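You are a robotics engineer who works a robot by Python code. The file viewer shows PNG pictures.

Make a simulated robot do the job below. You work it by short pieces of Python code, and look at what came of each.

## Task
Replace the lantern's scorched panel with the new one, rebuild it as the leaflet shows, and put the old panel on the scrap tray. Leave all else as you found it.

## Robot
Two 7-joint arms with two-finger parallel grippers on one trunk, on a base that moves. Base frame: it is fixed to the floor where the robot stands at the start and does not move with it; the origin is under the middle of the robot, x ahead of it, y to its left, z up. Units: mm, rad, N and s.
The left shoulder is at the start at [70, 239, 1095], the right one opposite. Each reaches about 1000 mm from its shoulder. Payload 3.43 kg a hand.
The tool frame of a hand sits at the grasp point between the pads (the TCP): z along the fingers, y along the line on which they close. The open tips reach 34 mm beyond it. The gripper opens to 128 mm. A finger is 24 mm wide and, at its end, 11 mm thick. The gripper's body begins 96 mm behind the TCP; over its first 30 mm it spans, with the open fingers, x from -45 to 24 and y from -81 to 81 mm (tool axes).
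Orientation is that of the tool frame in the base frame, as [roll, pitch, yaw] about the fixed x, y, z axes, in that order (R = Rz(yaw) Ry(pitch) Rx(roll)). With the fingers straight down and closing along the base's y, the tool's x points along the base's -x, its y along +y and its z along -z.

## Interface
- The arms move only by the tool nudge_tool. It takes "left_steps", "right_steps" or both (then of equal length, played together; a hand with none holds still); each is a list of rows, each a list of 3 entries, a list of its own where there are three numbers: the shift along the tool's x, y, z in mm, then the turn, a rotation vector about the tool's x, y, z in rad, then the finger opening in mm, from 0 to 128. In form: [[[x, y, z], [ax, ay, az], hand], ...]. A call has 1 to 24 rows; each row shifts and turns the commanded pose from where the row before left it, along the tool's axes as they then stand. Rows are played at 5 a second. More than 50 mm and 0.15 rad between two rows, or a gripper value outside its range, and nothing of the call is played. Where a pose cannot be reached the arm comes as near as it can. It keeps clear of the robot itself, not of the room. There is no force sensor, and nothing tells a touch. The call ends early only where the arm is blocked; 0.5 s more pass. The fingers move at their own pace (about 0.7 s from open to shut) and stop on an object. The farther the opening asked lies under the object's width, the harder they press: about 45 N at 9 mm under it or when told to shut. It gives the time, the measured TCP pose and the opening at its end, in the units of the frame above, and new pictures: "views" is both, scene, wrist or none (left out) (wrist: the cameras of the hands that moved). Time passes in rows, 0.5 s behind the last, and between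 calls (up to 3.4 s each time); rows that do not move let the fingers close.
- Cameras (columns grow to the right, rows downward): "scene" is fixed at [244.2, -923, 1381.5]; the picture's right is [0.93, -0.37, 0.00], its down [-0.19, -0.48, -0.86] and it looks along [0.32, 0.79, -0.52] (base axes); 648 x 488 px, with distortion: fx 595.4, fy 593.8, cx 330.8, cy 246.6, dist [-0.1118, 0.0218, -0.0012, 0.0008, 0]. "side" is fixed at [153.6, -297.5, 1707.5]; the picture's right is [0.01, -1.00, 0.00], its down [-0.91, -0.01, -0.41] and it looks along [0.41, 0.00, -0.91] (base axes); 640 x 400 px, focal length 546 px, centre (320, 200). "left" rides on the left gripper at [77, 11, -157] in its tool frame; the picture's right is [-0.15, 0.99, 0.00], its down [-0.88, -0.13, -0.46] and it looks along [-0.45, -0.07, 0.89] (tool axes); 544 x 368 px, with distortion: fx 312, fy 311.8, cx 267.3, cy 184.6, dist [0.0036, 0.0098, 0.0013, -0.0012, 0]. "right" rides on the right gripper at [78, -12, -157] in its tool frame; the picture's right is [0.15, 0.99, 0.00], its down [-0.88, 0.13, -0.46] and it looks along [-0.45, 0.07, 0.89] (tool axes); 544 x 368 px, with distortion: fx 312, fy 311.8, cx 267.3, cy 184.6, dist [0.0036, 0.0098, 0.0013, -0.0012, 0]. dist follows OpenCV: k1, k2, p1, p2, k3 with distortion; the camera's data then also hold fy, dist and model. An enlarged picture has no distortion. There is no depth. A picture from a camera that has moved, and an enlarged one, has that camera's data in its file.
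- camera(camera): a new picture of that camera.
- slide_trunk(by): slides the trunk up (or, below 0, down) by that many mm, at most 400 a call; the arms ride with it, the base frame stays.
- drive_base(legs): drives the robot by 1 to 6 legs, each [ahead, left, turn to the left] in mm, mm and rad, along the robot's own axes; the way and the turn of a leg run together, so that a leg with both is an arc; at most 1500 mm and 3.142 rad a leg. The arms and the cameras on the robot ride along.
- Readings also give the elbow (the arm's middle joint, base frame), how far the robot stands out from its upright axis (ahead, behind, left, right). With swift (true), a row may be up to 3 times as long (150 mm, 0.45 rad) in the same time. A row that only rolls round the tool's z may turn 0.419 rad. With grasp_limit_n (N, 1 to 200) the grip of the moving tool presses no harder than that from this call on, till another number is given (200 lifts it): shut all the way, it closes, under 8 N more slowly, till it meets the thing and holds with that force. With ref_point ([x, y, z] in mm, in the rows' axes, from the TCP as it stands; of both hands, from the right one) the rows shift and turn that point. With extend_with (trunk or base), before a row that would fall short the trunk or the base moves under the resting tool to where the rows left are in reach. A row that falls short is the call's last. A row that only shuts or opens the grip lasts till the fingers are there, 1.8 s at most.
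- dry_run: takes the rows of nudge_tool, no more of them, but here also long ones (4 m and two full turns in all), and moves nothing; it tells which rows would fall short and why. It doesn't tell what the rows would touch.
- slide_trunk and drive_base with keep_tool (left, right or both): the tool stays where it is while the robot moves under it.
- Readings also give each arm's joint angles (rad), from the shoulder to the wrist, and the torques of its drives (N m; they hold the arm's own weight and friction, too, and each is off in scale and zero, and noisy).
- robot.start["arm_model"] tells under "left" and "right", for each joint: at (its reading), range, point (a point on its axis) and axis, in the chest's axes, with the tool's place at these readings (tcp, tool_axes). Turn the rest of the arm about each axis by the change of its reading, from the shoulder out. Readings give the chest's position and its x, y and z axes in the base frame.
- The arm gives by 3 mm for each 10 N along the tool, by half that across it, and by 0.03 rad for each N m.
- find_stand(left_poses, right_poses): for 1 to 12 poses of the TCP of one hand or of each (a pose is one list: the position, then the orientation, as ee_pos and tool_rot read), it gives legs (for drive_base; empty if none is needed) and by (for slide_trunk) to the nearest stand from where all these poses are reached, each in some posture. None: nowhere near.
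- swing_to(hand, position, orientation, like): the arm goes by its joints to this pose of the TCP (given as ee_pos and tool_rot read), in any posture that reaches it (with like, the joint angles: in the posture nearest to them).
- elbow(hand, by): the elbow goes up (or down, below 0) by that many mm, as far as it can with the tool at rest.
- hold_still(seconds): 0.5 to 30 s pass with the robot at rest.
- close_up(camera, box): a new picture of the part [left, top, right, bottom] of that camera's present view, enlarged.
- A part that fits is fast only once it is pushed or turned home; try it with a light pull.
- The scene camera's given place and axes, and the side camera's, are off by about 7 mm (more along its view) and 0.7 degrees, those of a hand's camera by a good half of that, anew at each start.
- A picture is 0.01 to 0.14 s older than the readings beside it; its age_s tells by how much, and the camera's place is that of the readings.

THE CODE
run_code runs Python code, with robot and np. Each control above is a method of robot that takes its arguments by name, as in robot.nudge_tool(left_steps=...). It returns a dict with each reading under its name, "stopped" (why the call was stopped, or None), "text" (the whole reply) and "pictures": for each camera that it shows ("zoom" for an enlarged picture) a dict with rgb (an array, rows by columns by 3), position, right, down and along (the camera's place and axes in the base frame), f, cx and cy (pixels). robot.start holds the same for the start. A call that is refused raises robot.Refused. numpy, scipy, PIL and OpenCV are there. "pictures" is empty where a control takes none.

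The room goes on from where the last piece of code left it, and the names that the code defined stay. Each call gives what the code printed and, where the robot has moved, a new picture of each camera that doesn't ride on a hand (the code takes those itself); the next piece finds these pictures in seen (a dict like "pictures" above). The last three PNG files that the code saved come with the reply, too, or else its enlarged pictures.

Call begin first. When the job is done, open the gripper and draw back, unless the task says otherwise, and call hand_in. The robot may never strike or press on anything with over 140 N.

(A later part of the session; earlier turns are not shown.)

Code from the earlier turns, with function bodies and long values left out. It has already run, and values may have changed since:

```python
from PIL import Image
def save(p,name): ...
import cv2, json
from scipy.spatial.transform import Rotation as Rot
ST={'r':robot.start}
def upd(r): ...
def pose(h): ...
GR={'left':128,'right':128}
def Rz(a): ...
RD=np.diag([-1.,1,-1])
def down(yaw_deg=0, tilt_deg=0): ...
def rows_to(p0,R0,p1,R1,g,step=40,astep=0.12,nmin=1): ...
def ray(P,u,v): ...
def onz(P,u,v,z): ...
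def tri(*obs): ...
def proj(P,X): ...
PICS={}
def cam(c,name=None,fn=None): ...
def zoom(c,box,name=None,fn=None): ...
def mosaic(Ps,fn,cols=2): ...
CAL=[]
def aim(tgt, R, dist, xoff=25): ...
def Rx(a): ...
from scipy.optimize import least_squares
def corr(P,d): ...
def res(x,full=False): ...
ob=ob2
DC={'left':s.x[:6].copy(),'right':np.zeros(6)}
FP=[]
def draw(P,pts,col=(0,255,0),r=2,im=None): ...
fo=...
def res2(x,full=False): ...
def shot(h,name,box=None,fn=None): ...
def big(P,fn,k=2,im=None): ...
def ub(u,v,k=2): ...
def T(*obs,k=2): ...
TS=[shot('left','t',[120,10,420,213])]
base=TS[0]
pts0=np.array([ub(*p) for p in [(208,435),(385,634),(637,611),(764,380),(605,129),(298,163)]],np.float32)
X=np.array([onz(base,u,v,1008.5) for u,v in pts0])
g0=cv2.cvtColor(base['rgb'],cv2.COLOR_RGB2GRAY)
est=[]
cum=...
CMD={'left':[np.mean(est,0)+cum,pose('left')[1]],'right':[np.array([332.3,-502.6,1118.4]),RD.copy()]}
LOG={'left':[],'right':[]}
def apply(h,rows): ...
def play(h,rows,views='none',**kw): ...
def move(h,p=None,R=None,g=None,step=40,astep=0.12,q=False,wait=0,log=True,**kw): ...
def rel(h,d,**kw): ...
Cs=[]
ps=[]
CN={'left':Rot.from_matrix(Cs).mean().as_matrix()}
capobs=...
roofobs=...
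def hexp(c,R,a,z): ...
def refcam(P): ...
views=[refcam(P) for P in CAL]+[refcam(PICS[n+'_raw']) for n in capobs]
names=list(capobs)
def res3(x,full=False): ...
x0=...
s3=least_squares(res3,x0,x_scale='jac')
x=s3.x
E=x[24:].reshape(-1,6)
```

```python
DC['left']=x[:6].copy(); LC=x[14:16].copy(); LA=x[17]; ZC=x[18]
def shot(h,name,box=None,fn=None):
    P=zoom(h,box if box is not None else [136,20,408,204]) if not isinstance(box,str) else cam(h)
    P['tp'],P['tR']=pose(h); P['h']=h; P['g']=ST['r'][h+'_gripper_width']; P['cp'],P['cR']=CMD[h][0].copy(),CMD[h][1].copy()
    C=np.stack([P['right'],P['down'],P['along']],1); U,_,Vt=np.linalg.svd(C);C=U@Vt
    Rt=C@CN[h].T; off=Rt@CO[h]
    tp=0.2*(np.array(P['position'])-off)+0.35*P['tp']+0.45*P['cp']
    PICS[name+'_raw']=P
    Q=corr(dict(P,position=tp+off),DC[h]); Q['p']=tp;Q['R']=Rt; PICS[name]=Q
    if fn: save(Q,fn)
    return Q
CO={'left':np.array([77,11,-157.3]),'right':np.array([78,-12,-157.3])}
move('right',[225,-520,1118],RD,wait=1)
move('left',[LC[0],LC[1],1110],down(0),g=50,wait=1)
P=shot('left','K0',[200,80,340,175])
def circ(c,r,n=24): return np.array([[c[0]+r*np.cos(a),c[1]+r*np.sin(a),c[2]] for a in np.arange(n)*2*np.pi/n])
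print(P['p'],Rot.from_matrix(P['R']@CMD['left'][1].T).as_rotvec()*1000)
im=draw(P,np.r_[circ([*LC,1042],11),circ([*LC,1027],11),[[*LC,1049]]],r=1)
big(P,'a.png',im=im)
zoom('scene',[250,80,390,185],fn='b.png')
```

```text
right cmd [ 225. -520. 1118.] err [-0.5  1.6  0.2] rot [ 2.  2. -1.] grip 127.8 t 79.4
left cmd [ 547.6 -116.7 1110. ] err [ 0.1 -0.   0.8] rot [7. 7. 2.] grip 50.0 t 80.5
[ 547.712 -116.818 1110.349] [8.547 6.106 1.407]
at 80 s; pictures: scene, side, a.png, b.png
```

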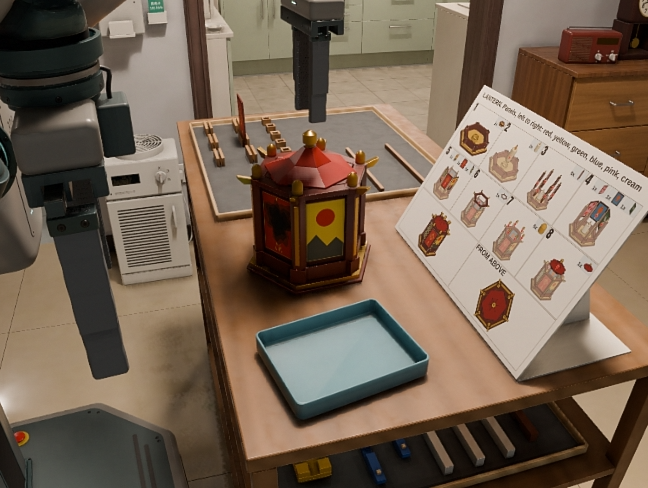

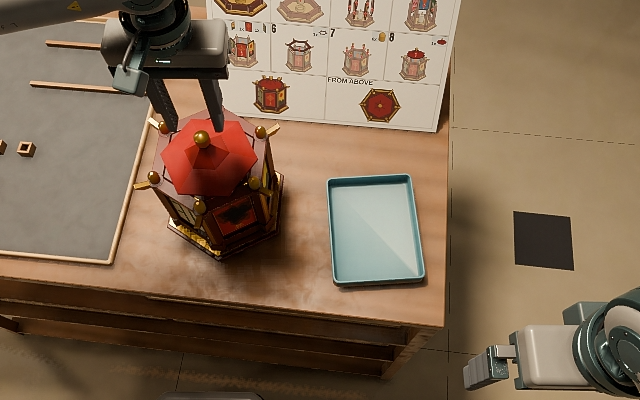

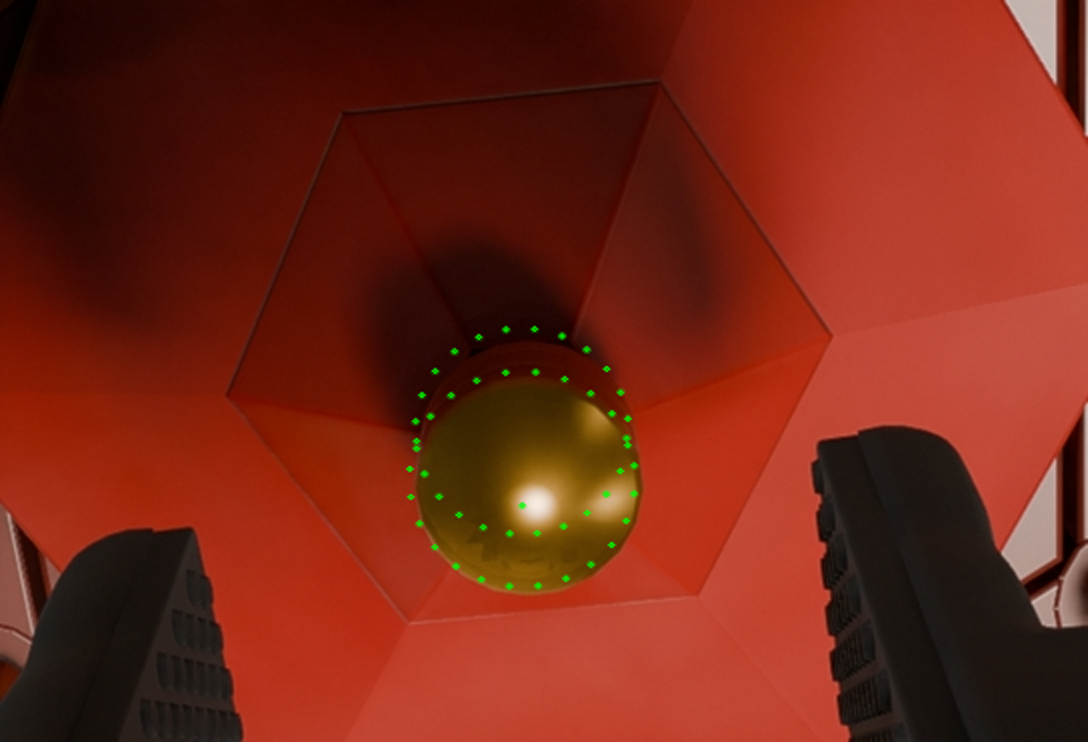

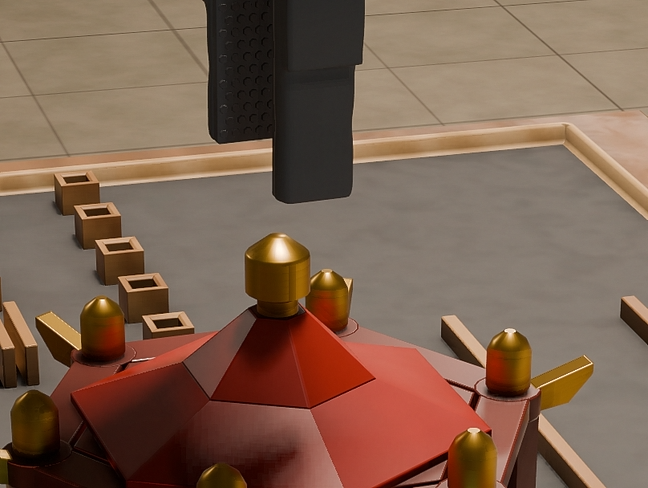

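```python
def ortho(P,x0,x1,y0,y1,z,s=2,grid=50):
    xs=np.arange(x1,x0,-1/s);ys=np.arange(y1,y0,-1/s)
    Xg,Yg=np.meshgrid(xs,ys,indexing='ij')
    uv=proj(P,np.c_[Xg.ravel(),Yg.ravel(),np.full(Xg.size,z)]).reshape(*Xg.shape,2).astype(np.float32)
    im=cv2.remap(P['rgb'],uv[...,0],uv[...,1],cv2.INTER_CUBIC)
    if grid:
        for xx in np.arange(np.ceil(x0/grid)*grid,x1,grid):
            r=int(round((x1-xx)*s)); cv2.line(im,(0,r),(im.shape[1],r),(0,255,255),1); cv2.putText(im,'%g'%xx,(2,r-2),0,0.45,(255,255,0),1)
        for yy in np.arange(np.ceil(y0/grid)*grid,y1,grid):
            c=int(round((y1-yy)*s)); cv2.line(im,(c,0),(c,im.shape[0]),(0,255,255),1); cv2.putText(im,'%g'%yy,(c+2,12),0,0.45,(255,255,0),1)
    return im
move('left',[600,100,1200],down(0),g=128,wait=1)
move('left',[680,220,1200],down(0),wait=1)
P=shot('left','M0','full')
Image.fromarray(ortho(P,400,900,-20,620,828,1.6)).save('a.png')
move('left',[620,200,1060],down(0),wait=1)
move('left',[560,240,960],down(20,40),wait=2)
big(shot('left','M1',[200,60,380,182]),'b.png')
```

```text
left cmd [ 600.  100. 1200.] err [-1.1  0.2 -0.1] rot [1. 4. 1.] grip 127.8 t 82.7
left cmd [ 680.  220. 1200.] err [0.  0.5 0.1] rot [1. 4. 3.] grip 127.8 t 84.3
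left cmd [ 620.  200. 1060.] err [-2.9  1.2 -1. ] rot [3. 2. 3.] grip 127.8 t 85.7
left cmd [560. 240. 960.] err [-1.8  1.8  1.4] rot [5. 2. 3.] grip 127.8 t 87.6
at 88 s; pictures: scene, side, a.png, b.png
```

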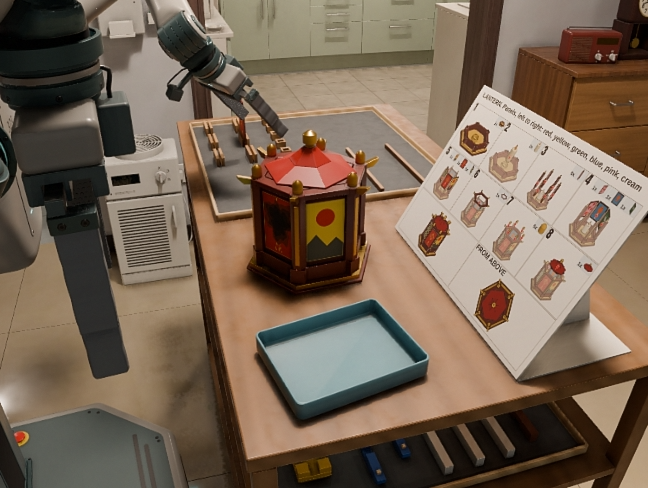

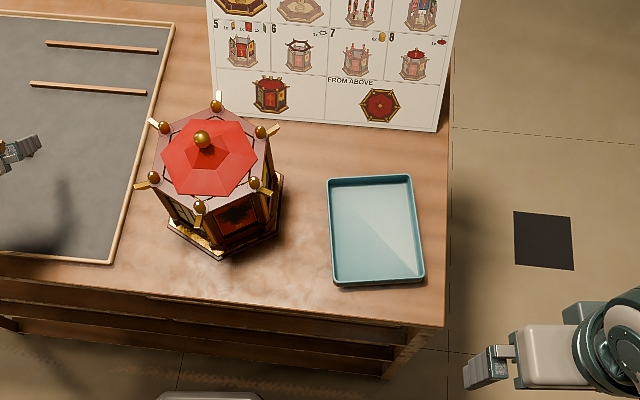

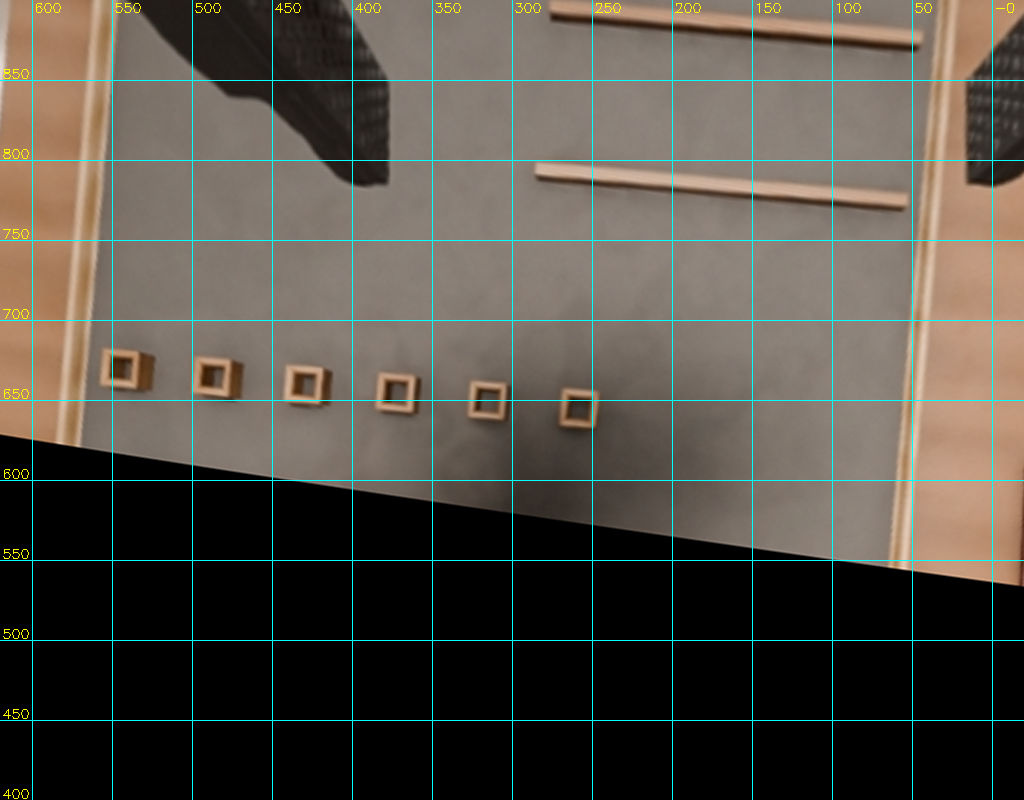

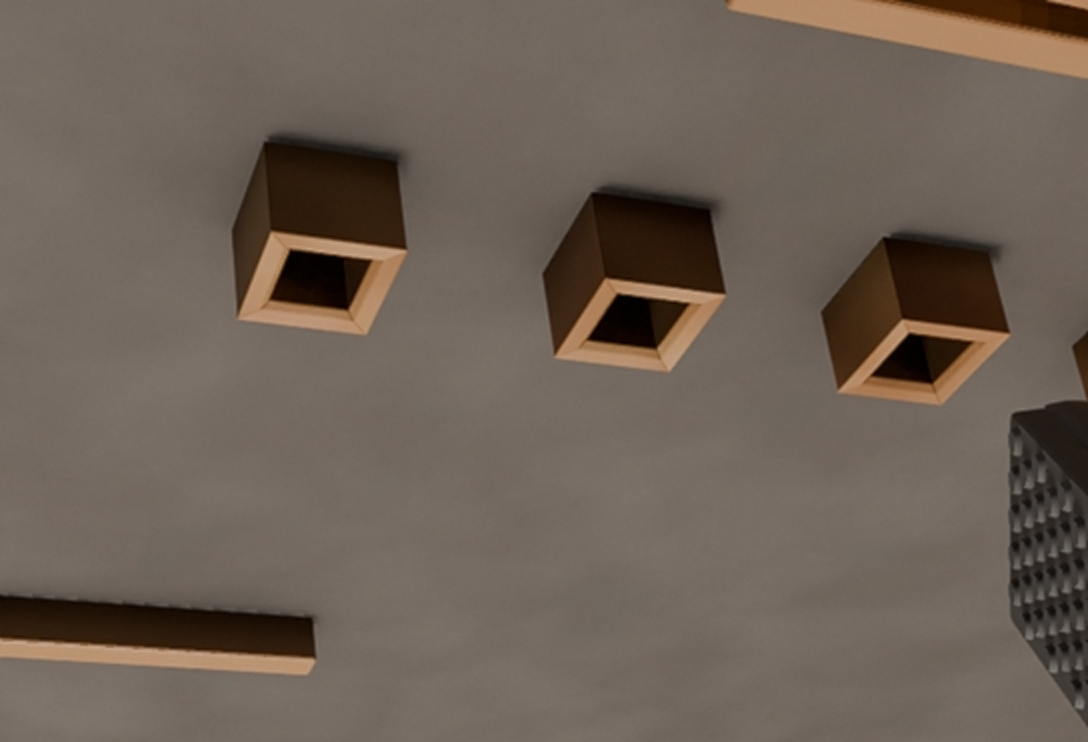

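```python
P=PICS['M1']
def vert(P,top,bot,ztop,k=2):
    X=onz(P,*ub(*top,k),ztop); f=lambda z:proj(P,[X[0],X[1],z[0]])[0]-np.array(ub(*bot,k))
    s=least_squares(f,[ztop-10]); return X,s.x[0],np.round(s.fun,1)
for t,b in [((271,232),(265,142)),((407,249),(398,161)),((239,319),(232,232)),((606,278),(593,193)),((725,294),(710,210)),((555,357),(543,274)),((903,320),(885,238))]:
    print(vert(P,t,b,842.8))
print(onz(P,*ub(364,334),842.8))
# ring top height from its inner corners and outer edge
print(T(('S1',748,238),('S0',852,463)),T(('S1',307,285),('S0',295,525)))
move('left',[560,200,1100],down(0),wait=1)
move('left',[LC[0],LC[1],1130],down(0),g=44,wait=1)
move('left',[LC[0]+0.5,LC[1]+0.4,1061],down(0),step=20,wait=2)
P=shot('left','K1',[200,110,340,205]);big(P,'a.png')
zoom('scene',[255,100,365,183],fn='b.png')
```

```text
(array([632.819, 248.318, 842.8  ]), np.float64(825.3607366106363), array([-0.6,  0. ]))
(array([634.287, 270.175, 842.8  ]), np.float64(825.4399789246766), array([-0.5,  0.1]))
(array([654.956, 246.808, 842.8  ]), np.float64(825.2006133699757), array([ 0.5, -0. ]))
(array([637.592, 304.426, 842.8  ]), np.float64(825.5296953747248), array([-0.4,  0.1]))
(array([639.349, 326.068, 842.8  ]), np.float64(825.438807488374), array([-0.6,  0.1]))
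(array([659.631, 302.697, 842.8  ]), np.float64(825.2316015257292), array([-0.1,  0. ]))
(array([642.688, 360.628, 842.8  ]), np.float64(825.3703886010427), array([-0.6,  0.2]))
[656.733 268.154 842.8  ]
(array([515.738, -51.817, 983.999]), [0.6, 0.6]) (array([ 510.693, -178.838,  983.77 ]), [0.2, 0.2])
left cmd [ 560.  200. 1100.] err [-1.7  1.   3.9] rot [ 2.  4. -3.] grip 127.8 t 89.7
left cmd [ 547.6 -116.7 1130. ] err [-2.4  0.2  0.5] rot [7. 2. 1.] grip 43.9 t 91.9
left cmd [ 548.1 -116.3 1061. ] err [0.  0.8 1.6] rot [7. 0. 1.] grip 43.9 t 93.2
at 93 s; pictures: scene, side, a.png, b.png
```

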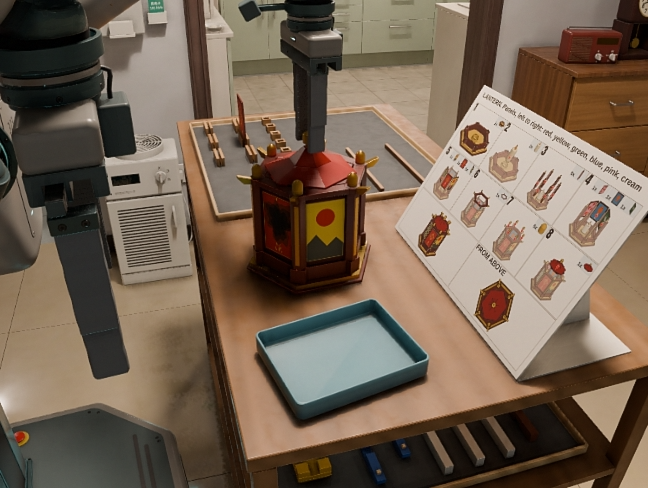

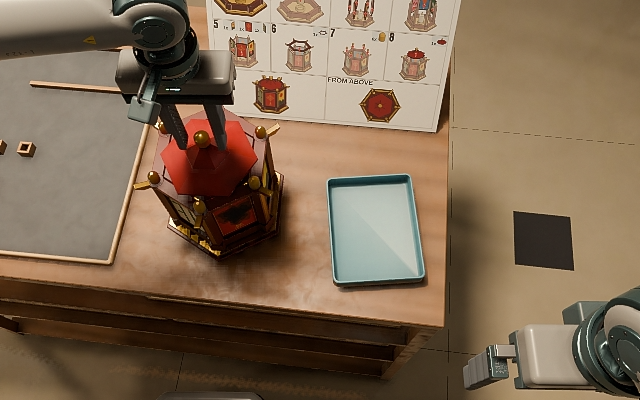

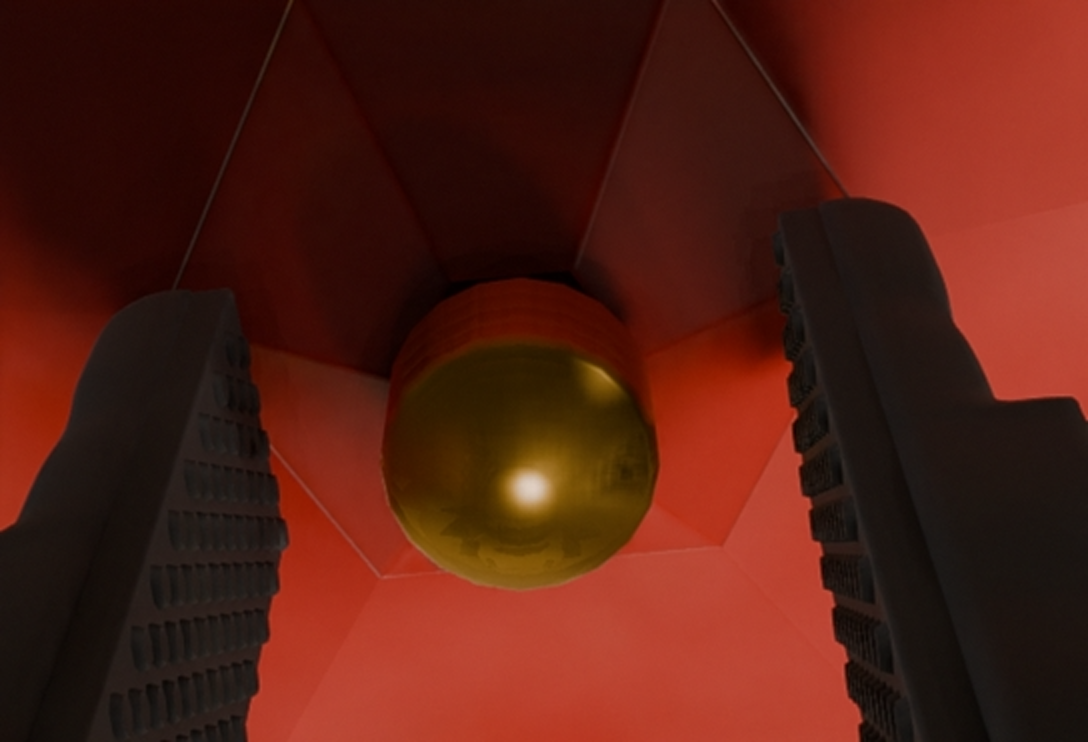

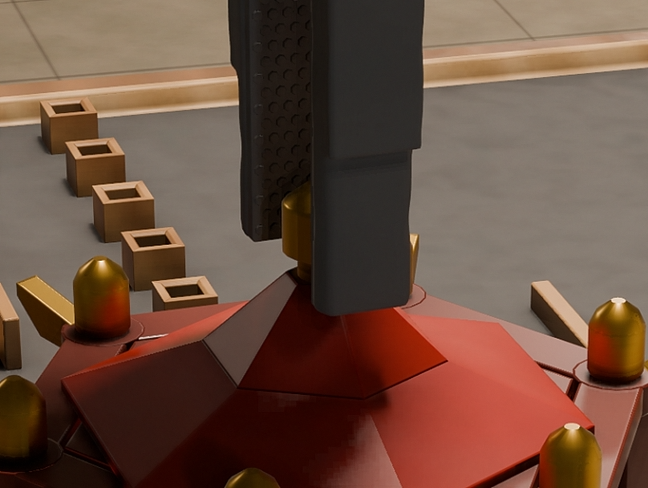

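```python
rel('left',[0,0,-1.5])
PICS['sc0']=zoom('scene',[230,120,390,300])
move('left',g=0,wait=4,grasp_limit_n=40)
ROOFP=[CMD['left'][0].copy(),CMD['left'][1].copy()]
A=shot('left','K2',[120,20,420,223])
tq0=np.array(ST['r']['left_joint torques'])
rel('left',[0,0,6],step=2,wait=1)
print(np.array(ST['r']['left_joint torques'])-tq0)
B=shot('left','K3',[120,20,420,223])
mosaic([A,B,PICS['sc0'],zoom('scene',[230,120,390,300])],'a.png')
```

```text
left cmd [ 548.1 -116.3 1059.5] err [-0.7  1.   2. ] rot [7. 0. 1.] grip 43.9 t 93.8
left cmd [ 548.1 -116.3 1059.5] err [-1.3  1.   2.1] rot [5. 4. 1.] grip 20.7 t 95.6
left cmd [ 548.1 -116.3 1065.5] err [-1.  -1.2  1.1] rot [ 3.  3. -1.] grip 20.7 t 96.7
[ 0.58 -0.51 -0.13  0.09  0.03  0.11  0.  ]
at 97 s; pictures: scene, side, a.png
```

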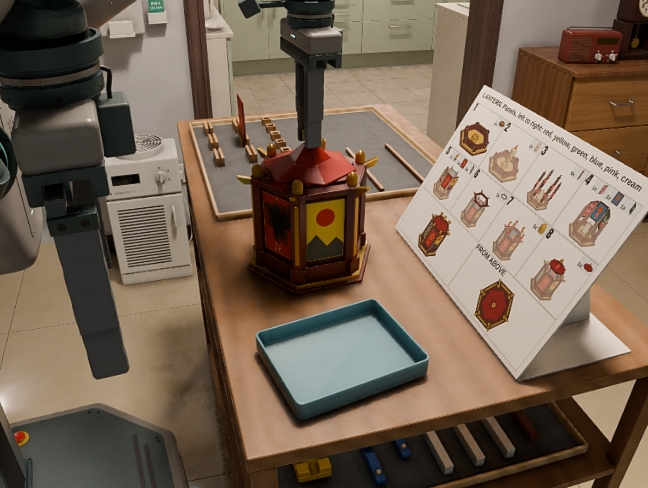

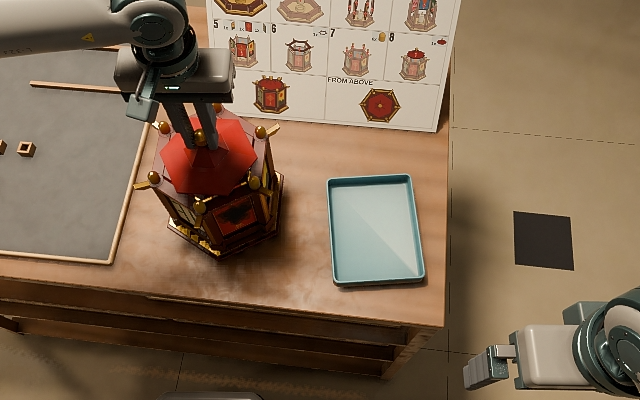

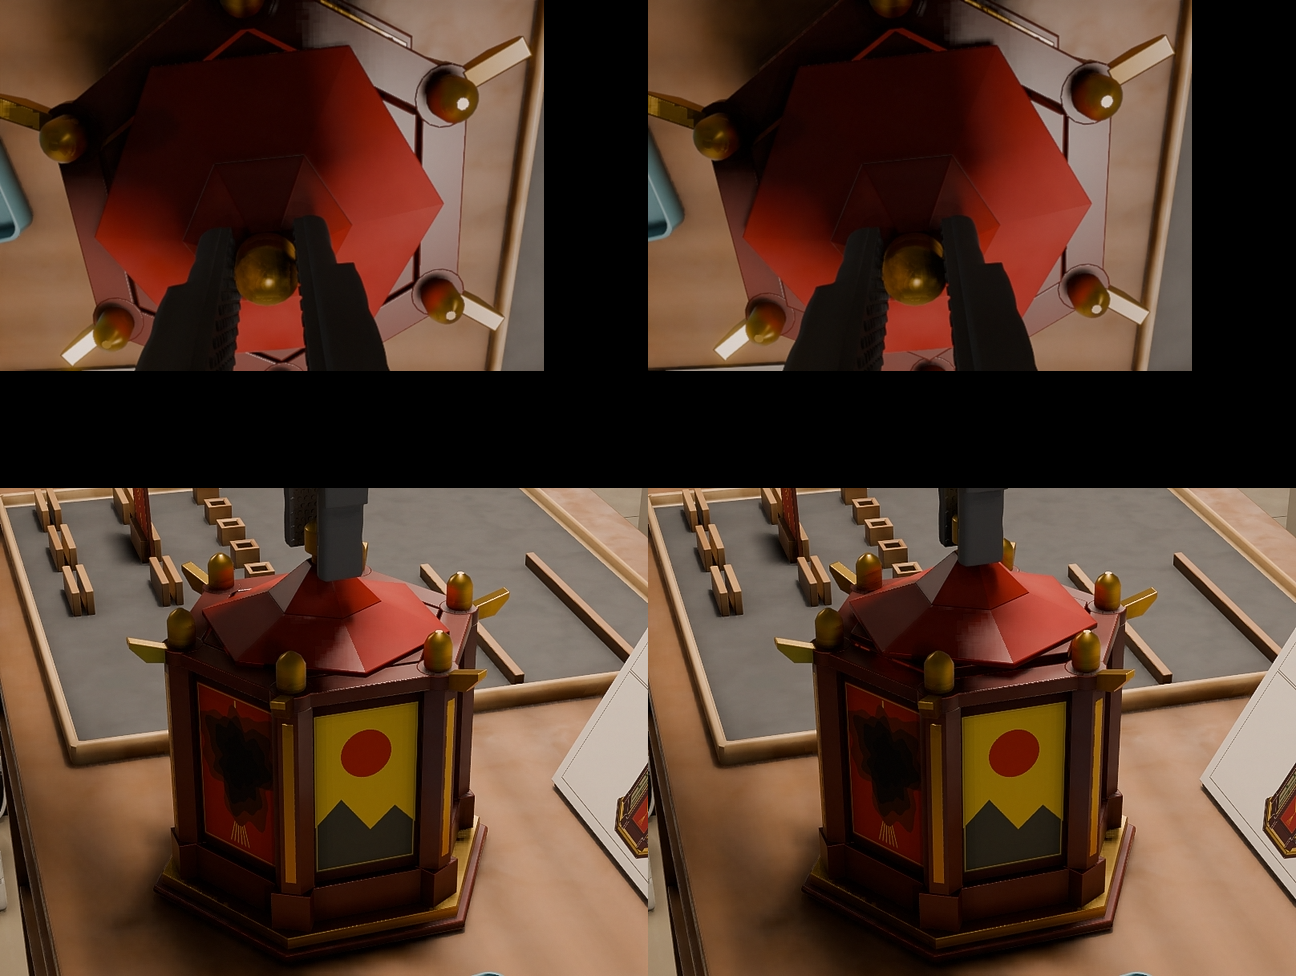

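```python
rel('left',[0,0,24],step=6)
rel('left',[0,0,110],step=25,wait=1)
A=zoom('scene',[240,20,380,125]);B=zoom('scene',[240,130,390,243]);C=zoom('side',[125,90,295,260])
PICS['roofup']=A
mosaic([A,B,C],'a.png')
```

```text
left cmd [ 548.1 -116.3 1089.5] err [-1.3  1.7  0.5] rot [3. 5. 1.] grip 20.7 t 98.0
left cmd [ 548.1 -116.3 1199.5] err [-1.  -0.5  2. ] rot [3. 5. 1.] grip 20.7 t 99.4
at 99 s; pictures: scene, side, a.png
```

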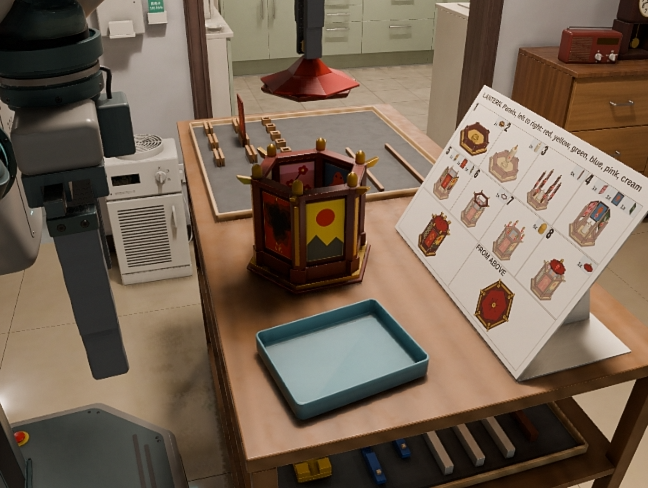

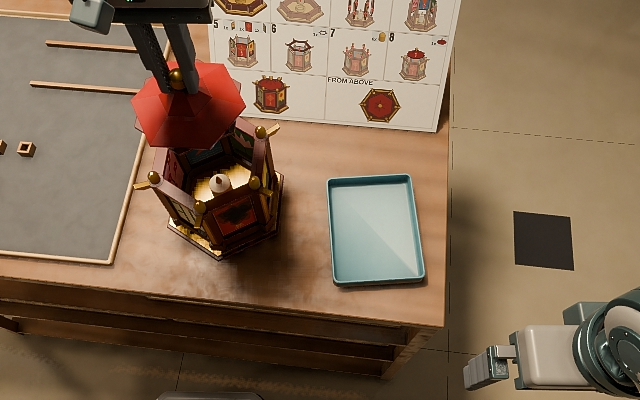

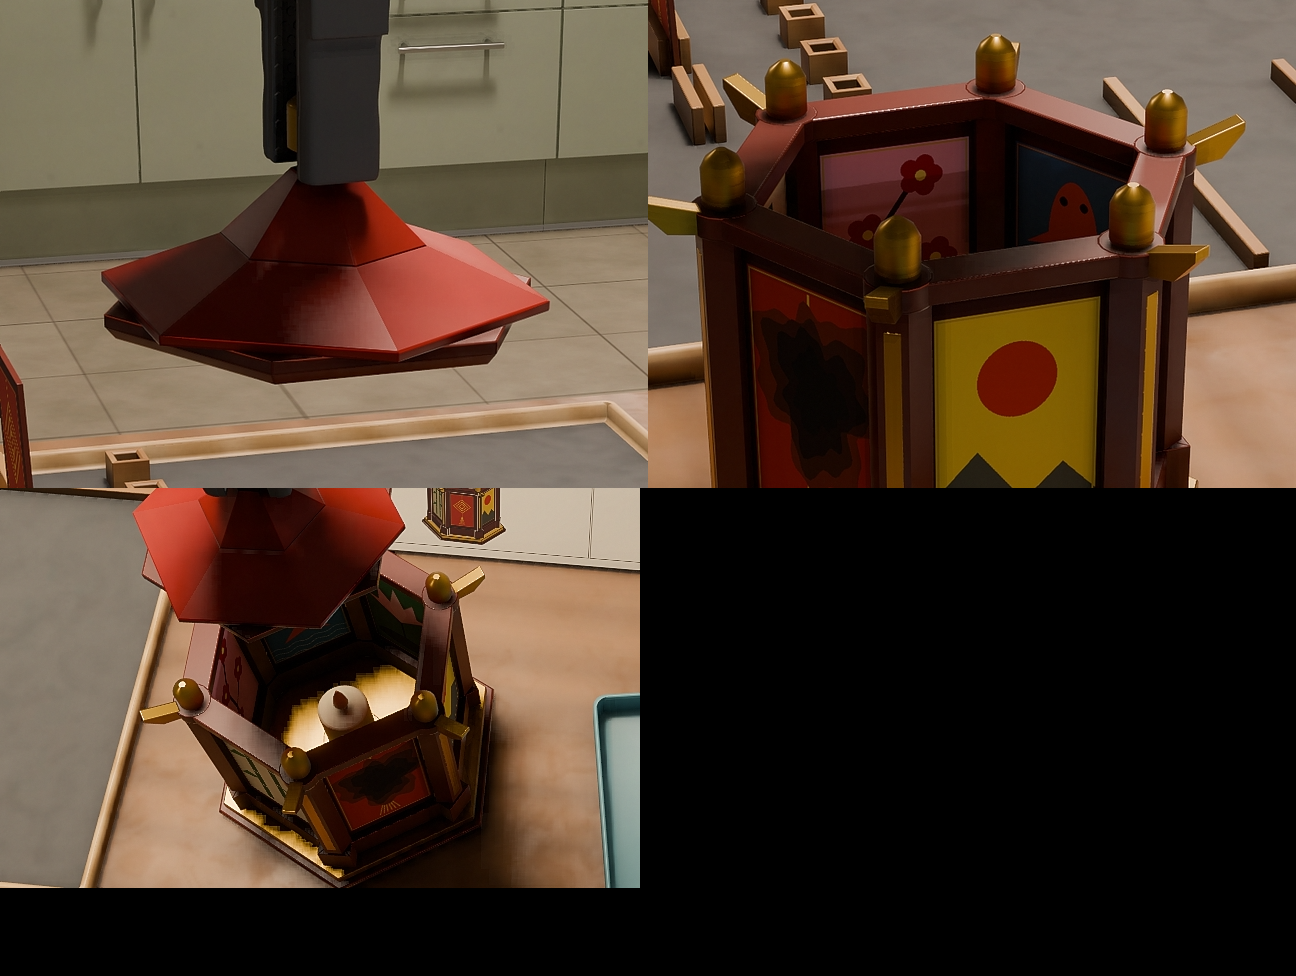

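```python
move('left',[525,165,1150],step=30)
move('left',[525,165,940],step=30)
move('left',[525,165,915],step=8,wait=1)
ims=[]
def side_at(X,w=60,c='side',name=None):
    P0=seen[c]; u,v=proj(SC.get(c) and corr(P0,SC[c][0]) or P0,X)[0]
    H,W=P0['rgb'].shape[:2]; h=w*H/W
    u=min(max(u,w),W-w); v=min(max(v,h),H-h)
    P=zoom(c,[u-w,v-h,u+w,v+h])
    if SC.get(c): P=corr(P,SC[c][0])
    if name: PICS[name]=P
    return P
SC={}
for z in [915,912,910,908,906]:
    r=move('left',[525,165,z],wait=1); print(r['left_joint torques'])
    ims.append(zoom('scene',[200,120,308,201]))
ims.append(shot('left','t',[120,20,420,223]))
mosaic(ims,'a.png',3)
```

```text
left cmd [ 525.  165. 1150.] err [-1.  -1.5  3.6] rot [3. 5. 1.] grip 20.7 t 102.0
left cmd [525. 165. 940.] err [-2.1  0.9  2.4] rot [3. 3. 1.] grip 20.7 t 104.0
left cmd [525. 165. 915.] err [-3.3  0.6  2.8] rot [5. 5. 1.] grip 20.7 t 105.2
left cmd [525. 165. 915.] err [-3.4  0.6  2.8] rot [3. 5. 1.] grip 20.7 t 105.7
[23.13, -2.54, 8.68, -1.18, 0.24, -0.13, -0.05]
left cmd [525. 165. 912.] err [-1.6  0.3  2.9] rot [3. 5. 1.] grip 20.7 t 106.5
[22.38, -3.46, 8.73, -0.69, 0.12, -0.23, -0.01]
left cmd [525. 165. 910.] err [-2.2 -1.   1.9] rot [3. 5. 1.] grip 20.7 t 107.2
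[22.39, -3.36, 8.62, -1.14, 0.14, -0.21, 0.01]
left cmd [525. 165. 908.] err [-1.6 -0.4  2.1] rot [3. 5. 1.] grip 20.7 t 108.0
[22.51, -3.34, 8.69, -1.12, 0.13, -0.19, -0.01]
left cmd [525. 165. 906.] err [-2.3  0.   2.3] rot [3. 5. 1.] grip 20.7 t 108.8
[22.34, -2.42, 8.58, -0.57, 0.13, -0.21, -0.02]
at 109 s; pictures: scene, side, a.png
```

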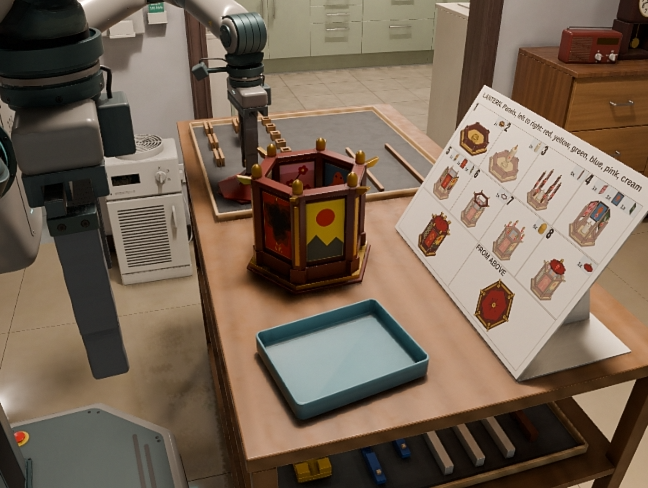

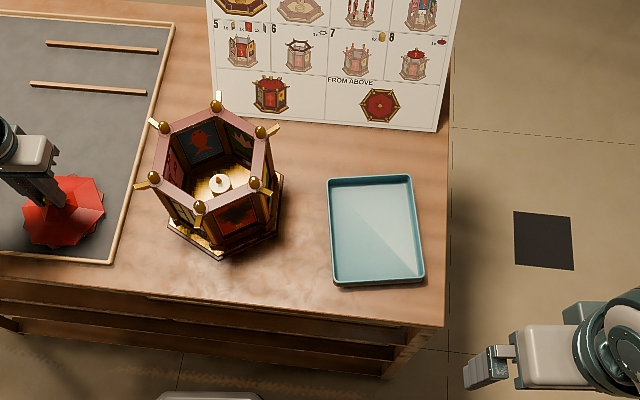

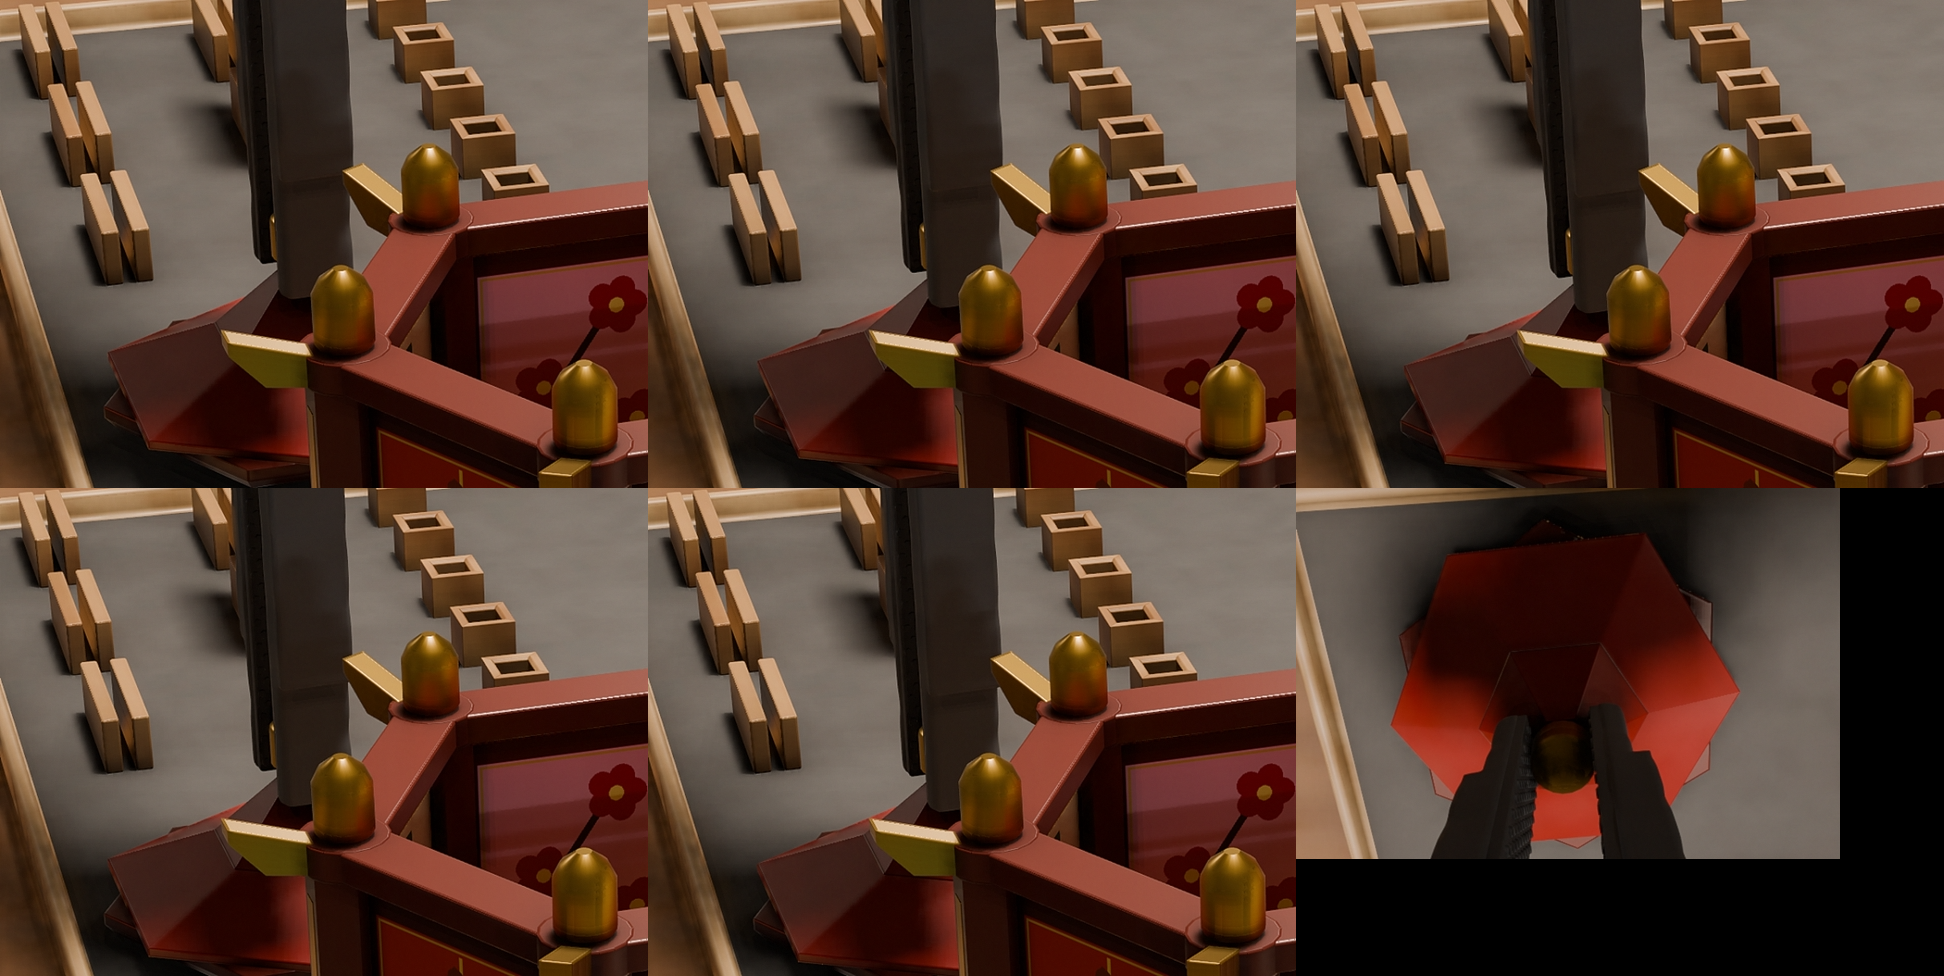

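```python
def flow(A,B,pts,win=25):
    g0=cv2.cvtColor(A['rgb'],cv2.COLOR_RGB2GRAY);g1=cv2.cvtColor(B['rgb'],cv2.COLOR_RGB2GRAY)
    pts=np.array(pts,np.float32);p1,_,_=cv2.calcOpticalFlowPyrLK(g0,g1,pts,None,winSize=(win,win));return p1-pts
for k in range(4): print(flow(ims[k],ims[k+1],[(108,352+5*k),(256,260+5*k),(430,150)]).ravel())
A=ims[4]
for z in [904.5,903]:
    r=move('left',[525,165,z],wait=1); print(r['left_joint torques'])
    B=zoom('scene',[200,120,308,201]); print(flow(A,B,[(108,376),(256,282),(430,150)]).ravel()); A=B
save(B,'a.png')
```

```text
[11.357  4.665  1.607  8.789  0.003 -0.004]
[ 5.428  2.816 -1.675  5.249  0.002  0.003]
[ 9.064  2.505 -0.318  5.261  0.003  0.002]
[-0.419  0.869  1.234  5.219 -0.005  0.003]
left cmd [525.  165.  904.5] err [-2.3  0.2  3.6] rot [5. 3. 1.] grip 20.7 t 109.2
[21.71, -3.42, 7.81, -1.17, 0.03, 0.0, -0.08]
[-1.379  1.261 -1.205  1.875  0.002 -0.002]
left cmd [525. 165. 903.] err [-2.2  0.2  4.9] rot [ 5.  6. -1.] grip 20.7 t 109.7
[20.63, -2.98, 6.95, -1.06, -0.08, 0.0, -0.1]
[ 0.908  0.08   0.658  0.13   0.002 -0.001]
at 110 s; pictures: scene, side, a.png
```

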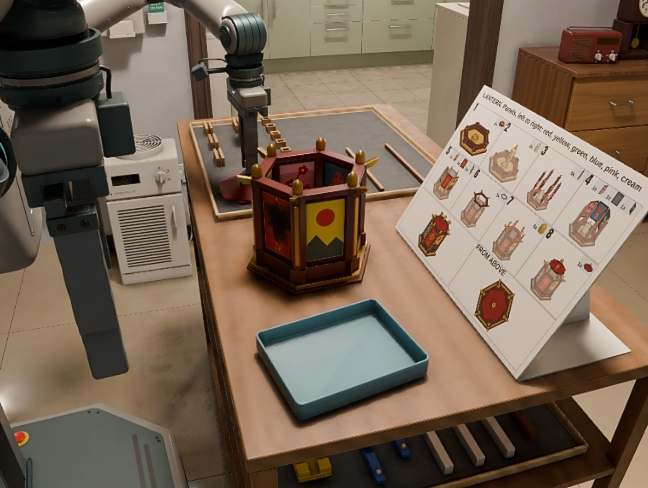

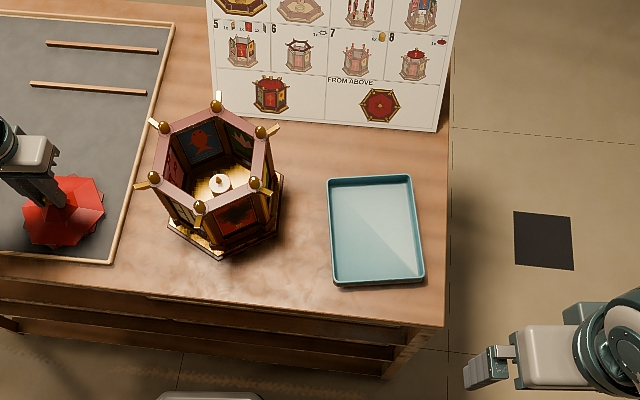

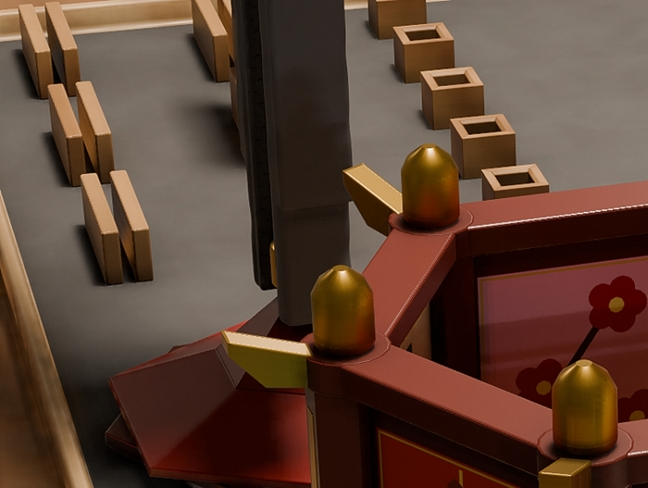

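```python
move('left',[525,165,905],log=False)
ROOFM=CMD['left'][0].copy()
PICS['R_held']=shot('left','R_held',[120,20,420,223])
move('left',g=44,wait=3)
A=shot('left','R_rel',[120,20,420,223])
rel('left',[0,0,40],step=15)
move('left',[525,165,1120])
def fitoff(h,L):
    # true = A*cmd : small rotation w about point c, shift t
    c=np.array([550,0,1050.])
    def f(x):
        r=[]
        for p,R,p1,R1 in L:
            r+=list((p+np.cross(x[3:],p-c)+x[:3]-p1)/1.0)+list((Rot.from_matrix(R1@R.T).as_rotvec()-x[3:])/0.003)
        return np.array(r)
    s=least_squares(f,np.zeros(6),loss='soft_l1',x_scale=[1,1,1,.003,.003,.003]); return s.x,c,s.fun.reshape(-1,6)
xo,c,rr=fitoff('left',[l for l in LOG['left'] if l[0][2]>905.5]); print(xo[:3],xo[3:]*1000, rr.std(0))
for (p,R,p1,R1),e in zip([l for l in LOG['left'] if l[0][2]>905.5],rr): print(np.round(p),np.round(p1-p,1),np.round(-e[:3],1))
mosaic([PICS['R_held'],A],'a.png')
```

```text
left cmd [525. 165. 905.] err [-1.9  0.5  2.9] rot [ 5.  6. -1.] grip 20.7 t 110.2
left cmd [525. 165. 905.] err [-1.2  0.   2.1] rot [ 5.  7. -1.] grip 43.6 t 111.4
left cmd [525. 165. 945.] err [-3.1  0.6  3.1] rot [ 5.  7. -1.] grip 43.6 t 112.6
left cmd [ 525.  165. 1120.] err [-2.   0.5  2.2] rot [ 5.  7. -1.] grip 43.6 t 114.2
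[-1.283  0.31   1.469] [3.405 4.56  1.185] [0.93  0.845 1.058 0.693 0.744 0.394]
[ 440. -117. 1150.] [0.5 0.  0.2] [ 1.2  0.2 -1.4]
[ 400. -117. 1085.] [ 1.1 -0.8  0.1] [ 2.1 -0.8 -1.7]
[ 440. -117. 1150.] [1.1 0.1 1.5] [ 1.8  0.3 -0.1]
[ 548. -117. 1170.] [-0.2 -1.5  0.5] [ 0.4 -1.4 -0.6]
[ 548. -117. 1110.] [ 0.1 -0.   0.8] [ 1.  -0.1 -0.3]
[ 600.  100. 1200.] [-1.1  0.2 -0.1] [-0.4  0.3 -1.7]
[ 680.  220. 1200.] [0.  0.5 0.1] [ 0.9  0.5 -1.5]
[ 620.  200. 1060.] [-2.9  1.2 -1. ] [-1.4  0.8 -2.8]
[560. 240. 960.] [-1.8  1.8  1.4] [ 0.2  1.2 -0.8]
[ 560.  200. 1100.] [-1.7  1.   3.9] [-0.4  0.8  1.8]
[ 548. -117. 1130.] [-2.4  0.2  0.5] [-1.6  0.1 -0.6]
[ 548. -116. 1061.] [0.  0.8 1.6] [1.1 0.5 0.5]
[ 548. -116. 1059.] [-0.7  1.   2. ] [0.4 0.7 0.9]
[ 548. -116. 1059.] [-1.3  1.   2.1] [-0.2  0.7  1. ]
[ 548. -116. 1065.] [-1.  -1.2  1.1] [ 0.1 -1.5  0. ]
[ 548. -116. 1089.] [-1.3  1.7  0.5] [-0.3  1.5 -0.6]
[ 548. -116. 1199.] [-1.  -0.5  2. ] [-0.5 -0.3  0.9]
[ 525.  165. 1150.] [-1.  -1.5  3.6] [ 0.  -1.4  1.5]
[525. 165. 940.] [-2.1  0.9  2.4] [-0.1  0.2  0.3]
[525. 165. 915.] [-3.3  0.6  2.8] [-1.2 -0.1  0.7]
[525. 165. 915.] [-3.4  0.6  2.8] [-1.3 -0.1  0.7]
[525. 165. 912.] [-1.6  0.3  2.9] [ 0.5 -0.5  0.8]
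[525. 165. 910.] [-2.2 -1.   1.9] [-0.1 -1.8 -0.2]
[525. 165. 908.] [-1.6 -0.4  2.1] [ 0.5 -1.2 -0. ]
[525. 165. 906.] [-2.3  0.   2.3] [-0.2 -0.8  0.2]
[525. 165. 945.] [-3.1  0.6  3.1] [-1.1 -0.   1. ]
[ 525.  165. 1120.] [-2.   0.5  2.2] [-0.8  0.5  0.1]
at 114 s; pictures: scene, side, a.png
```

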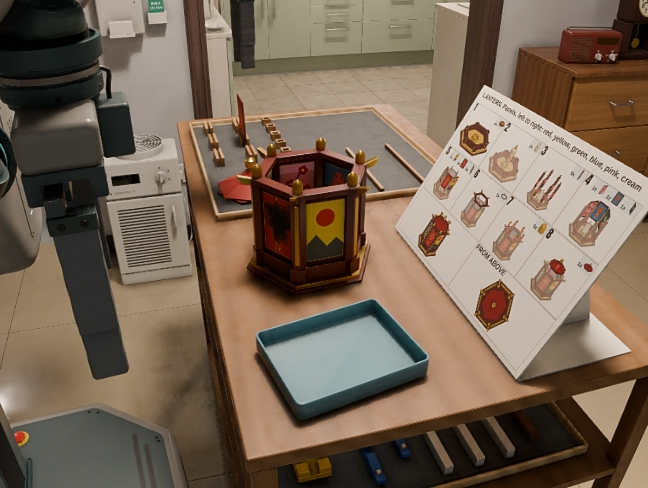

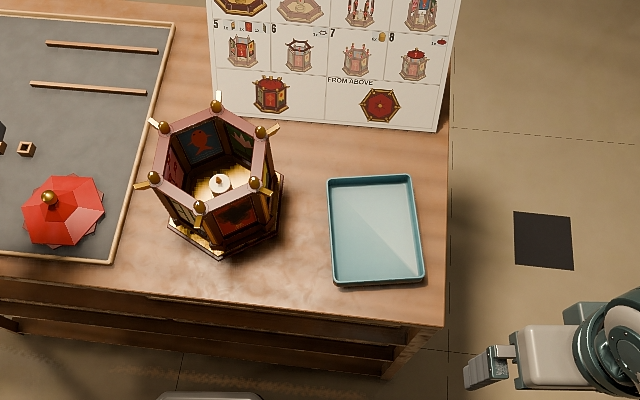

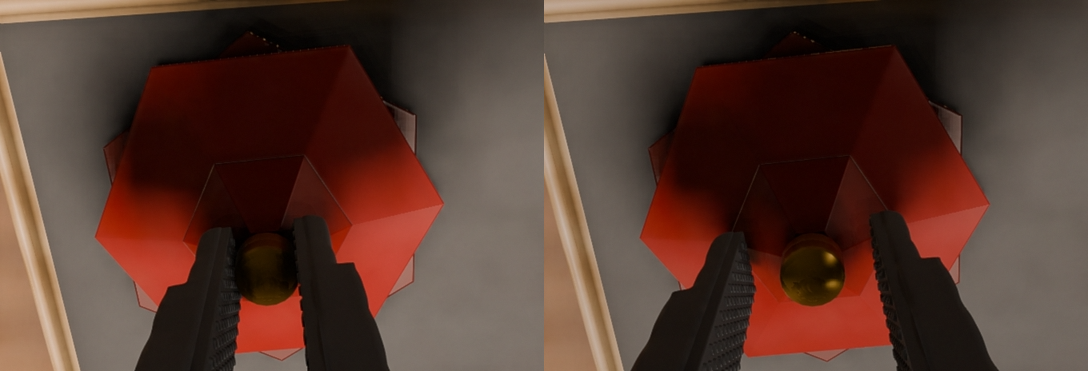

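```python
def fix(p,R,xo,c): return [p+np.cross(xo[3:],p-c)+xo[:3],Rot.from_rotvec(xo[3:]).as_matrix()@R]
CMD['left']=fix(*CMD['left'],xo,c); ROOFP=fix(*ROOFP,xo,c); ROOFM=fix(ROOFM,down(0),xo,c)
LOG['left']=[(*fix(p,R,xo,c),p1,R1) for p,R,p1,R1 in LOG['left'] if p[2]>905.5]
print(ROOFP[0],ROOFM[0])
CAPS=hexp(LC,85.05,LA,ZC); print(CAPS)
move('left',[LC[0],LC[1],1150],down(0),g=128,wait=2)
P=shot('left','U0',[120,0,420,203]); big(P,'a.png',im=draw(P,CAPS,r=1))
YAW=[np.degrees(LA)+a for a in (0,60,120,0,60,120)]
move('left',[*CAPS[3,:2],1070],down(YAW[3]),g=36,wait=2)
move('left',[*CAPS[3,:2],1022],step=12,wait=2)
P=shot('left','cap3',[220,120,320,188]); big(P,'b.png',im=draw(P,np.r_[CAPS[3:4],circ([*CAPS[3,:2],984],8),circ([*CAPS[3,:2],984],12)],r=1))
zoom('scene',[215,120,323,201],fn='c.png')
```

```text
[ 546.967 -116.001 1060.582] [522.86  165.774 907.145]
[[ 632.532 -120.532 1008.535]
 [ 593.39   -45.024 1008.535]
 [ 508.427  -41.169 1008.535]
 [ 462.607 -112.821 1008.535]
 [ 501.749 -188.328 1008.535]
 [ 586.711 -192.184 1008.535]]
left cmd [ 547.6 -116.7 1150. ] err [-0.4  2.3  0.4] rot [3. 1. 1.] grip 128.1 t 116.5
left cmd [ 462.6 -112.8 1070. ] err [-0.1 -0.2  1.5] rot [4. 1. 3.] grip 64.7 t 118.1
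left cmd [ 462.6 -112.8 1022. ] err [-0.2 -0.9  1.1] rot [5. 3. 4.] grip 35.8 t 119.8
at 120 s; pictures: scene, side, a.png, b.png, c.png
```

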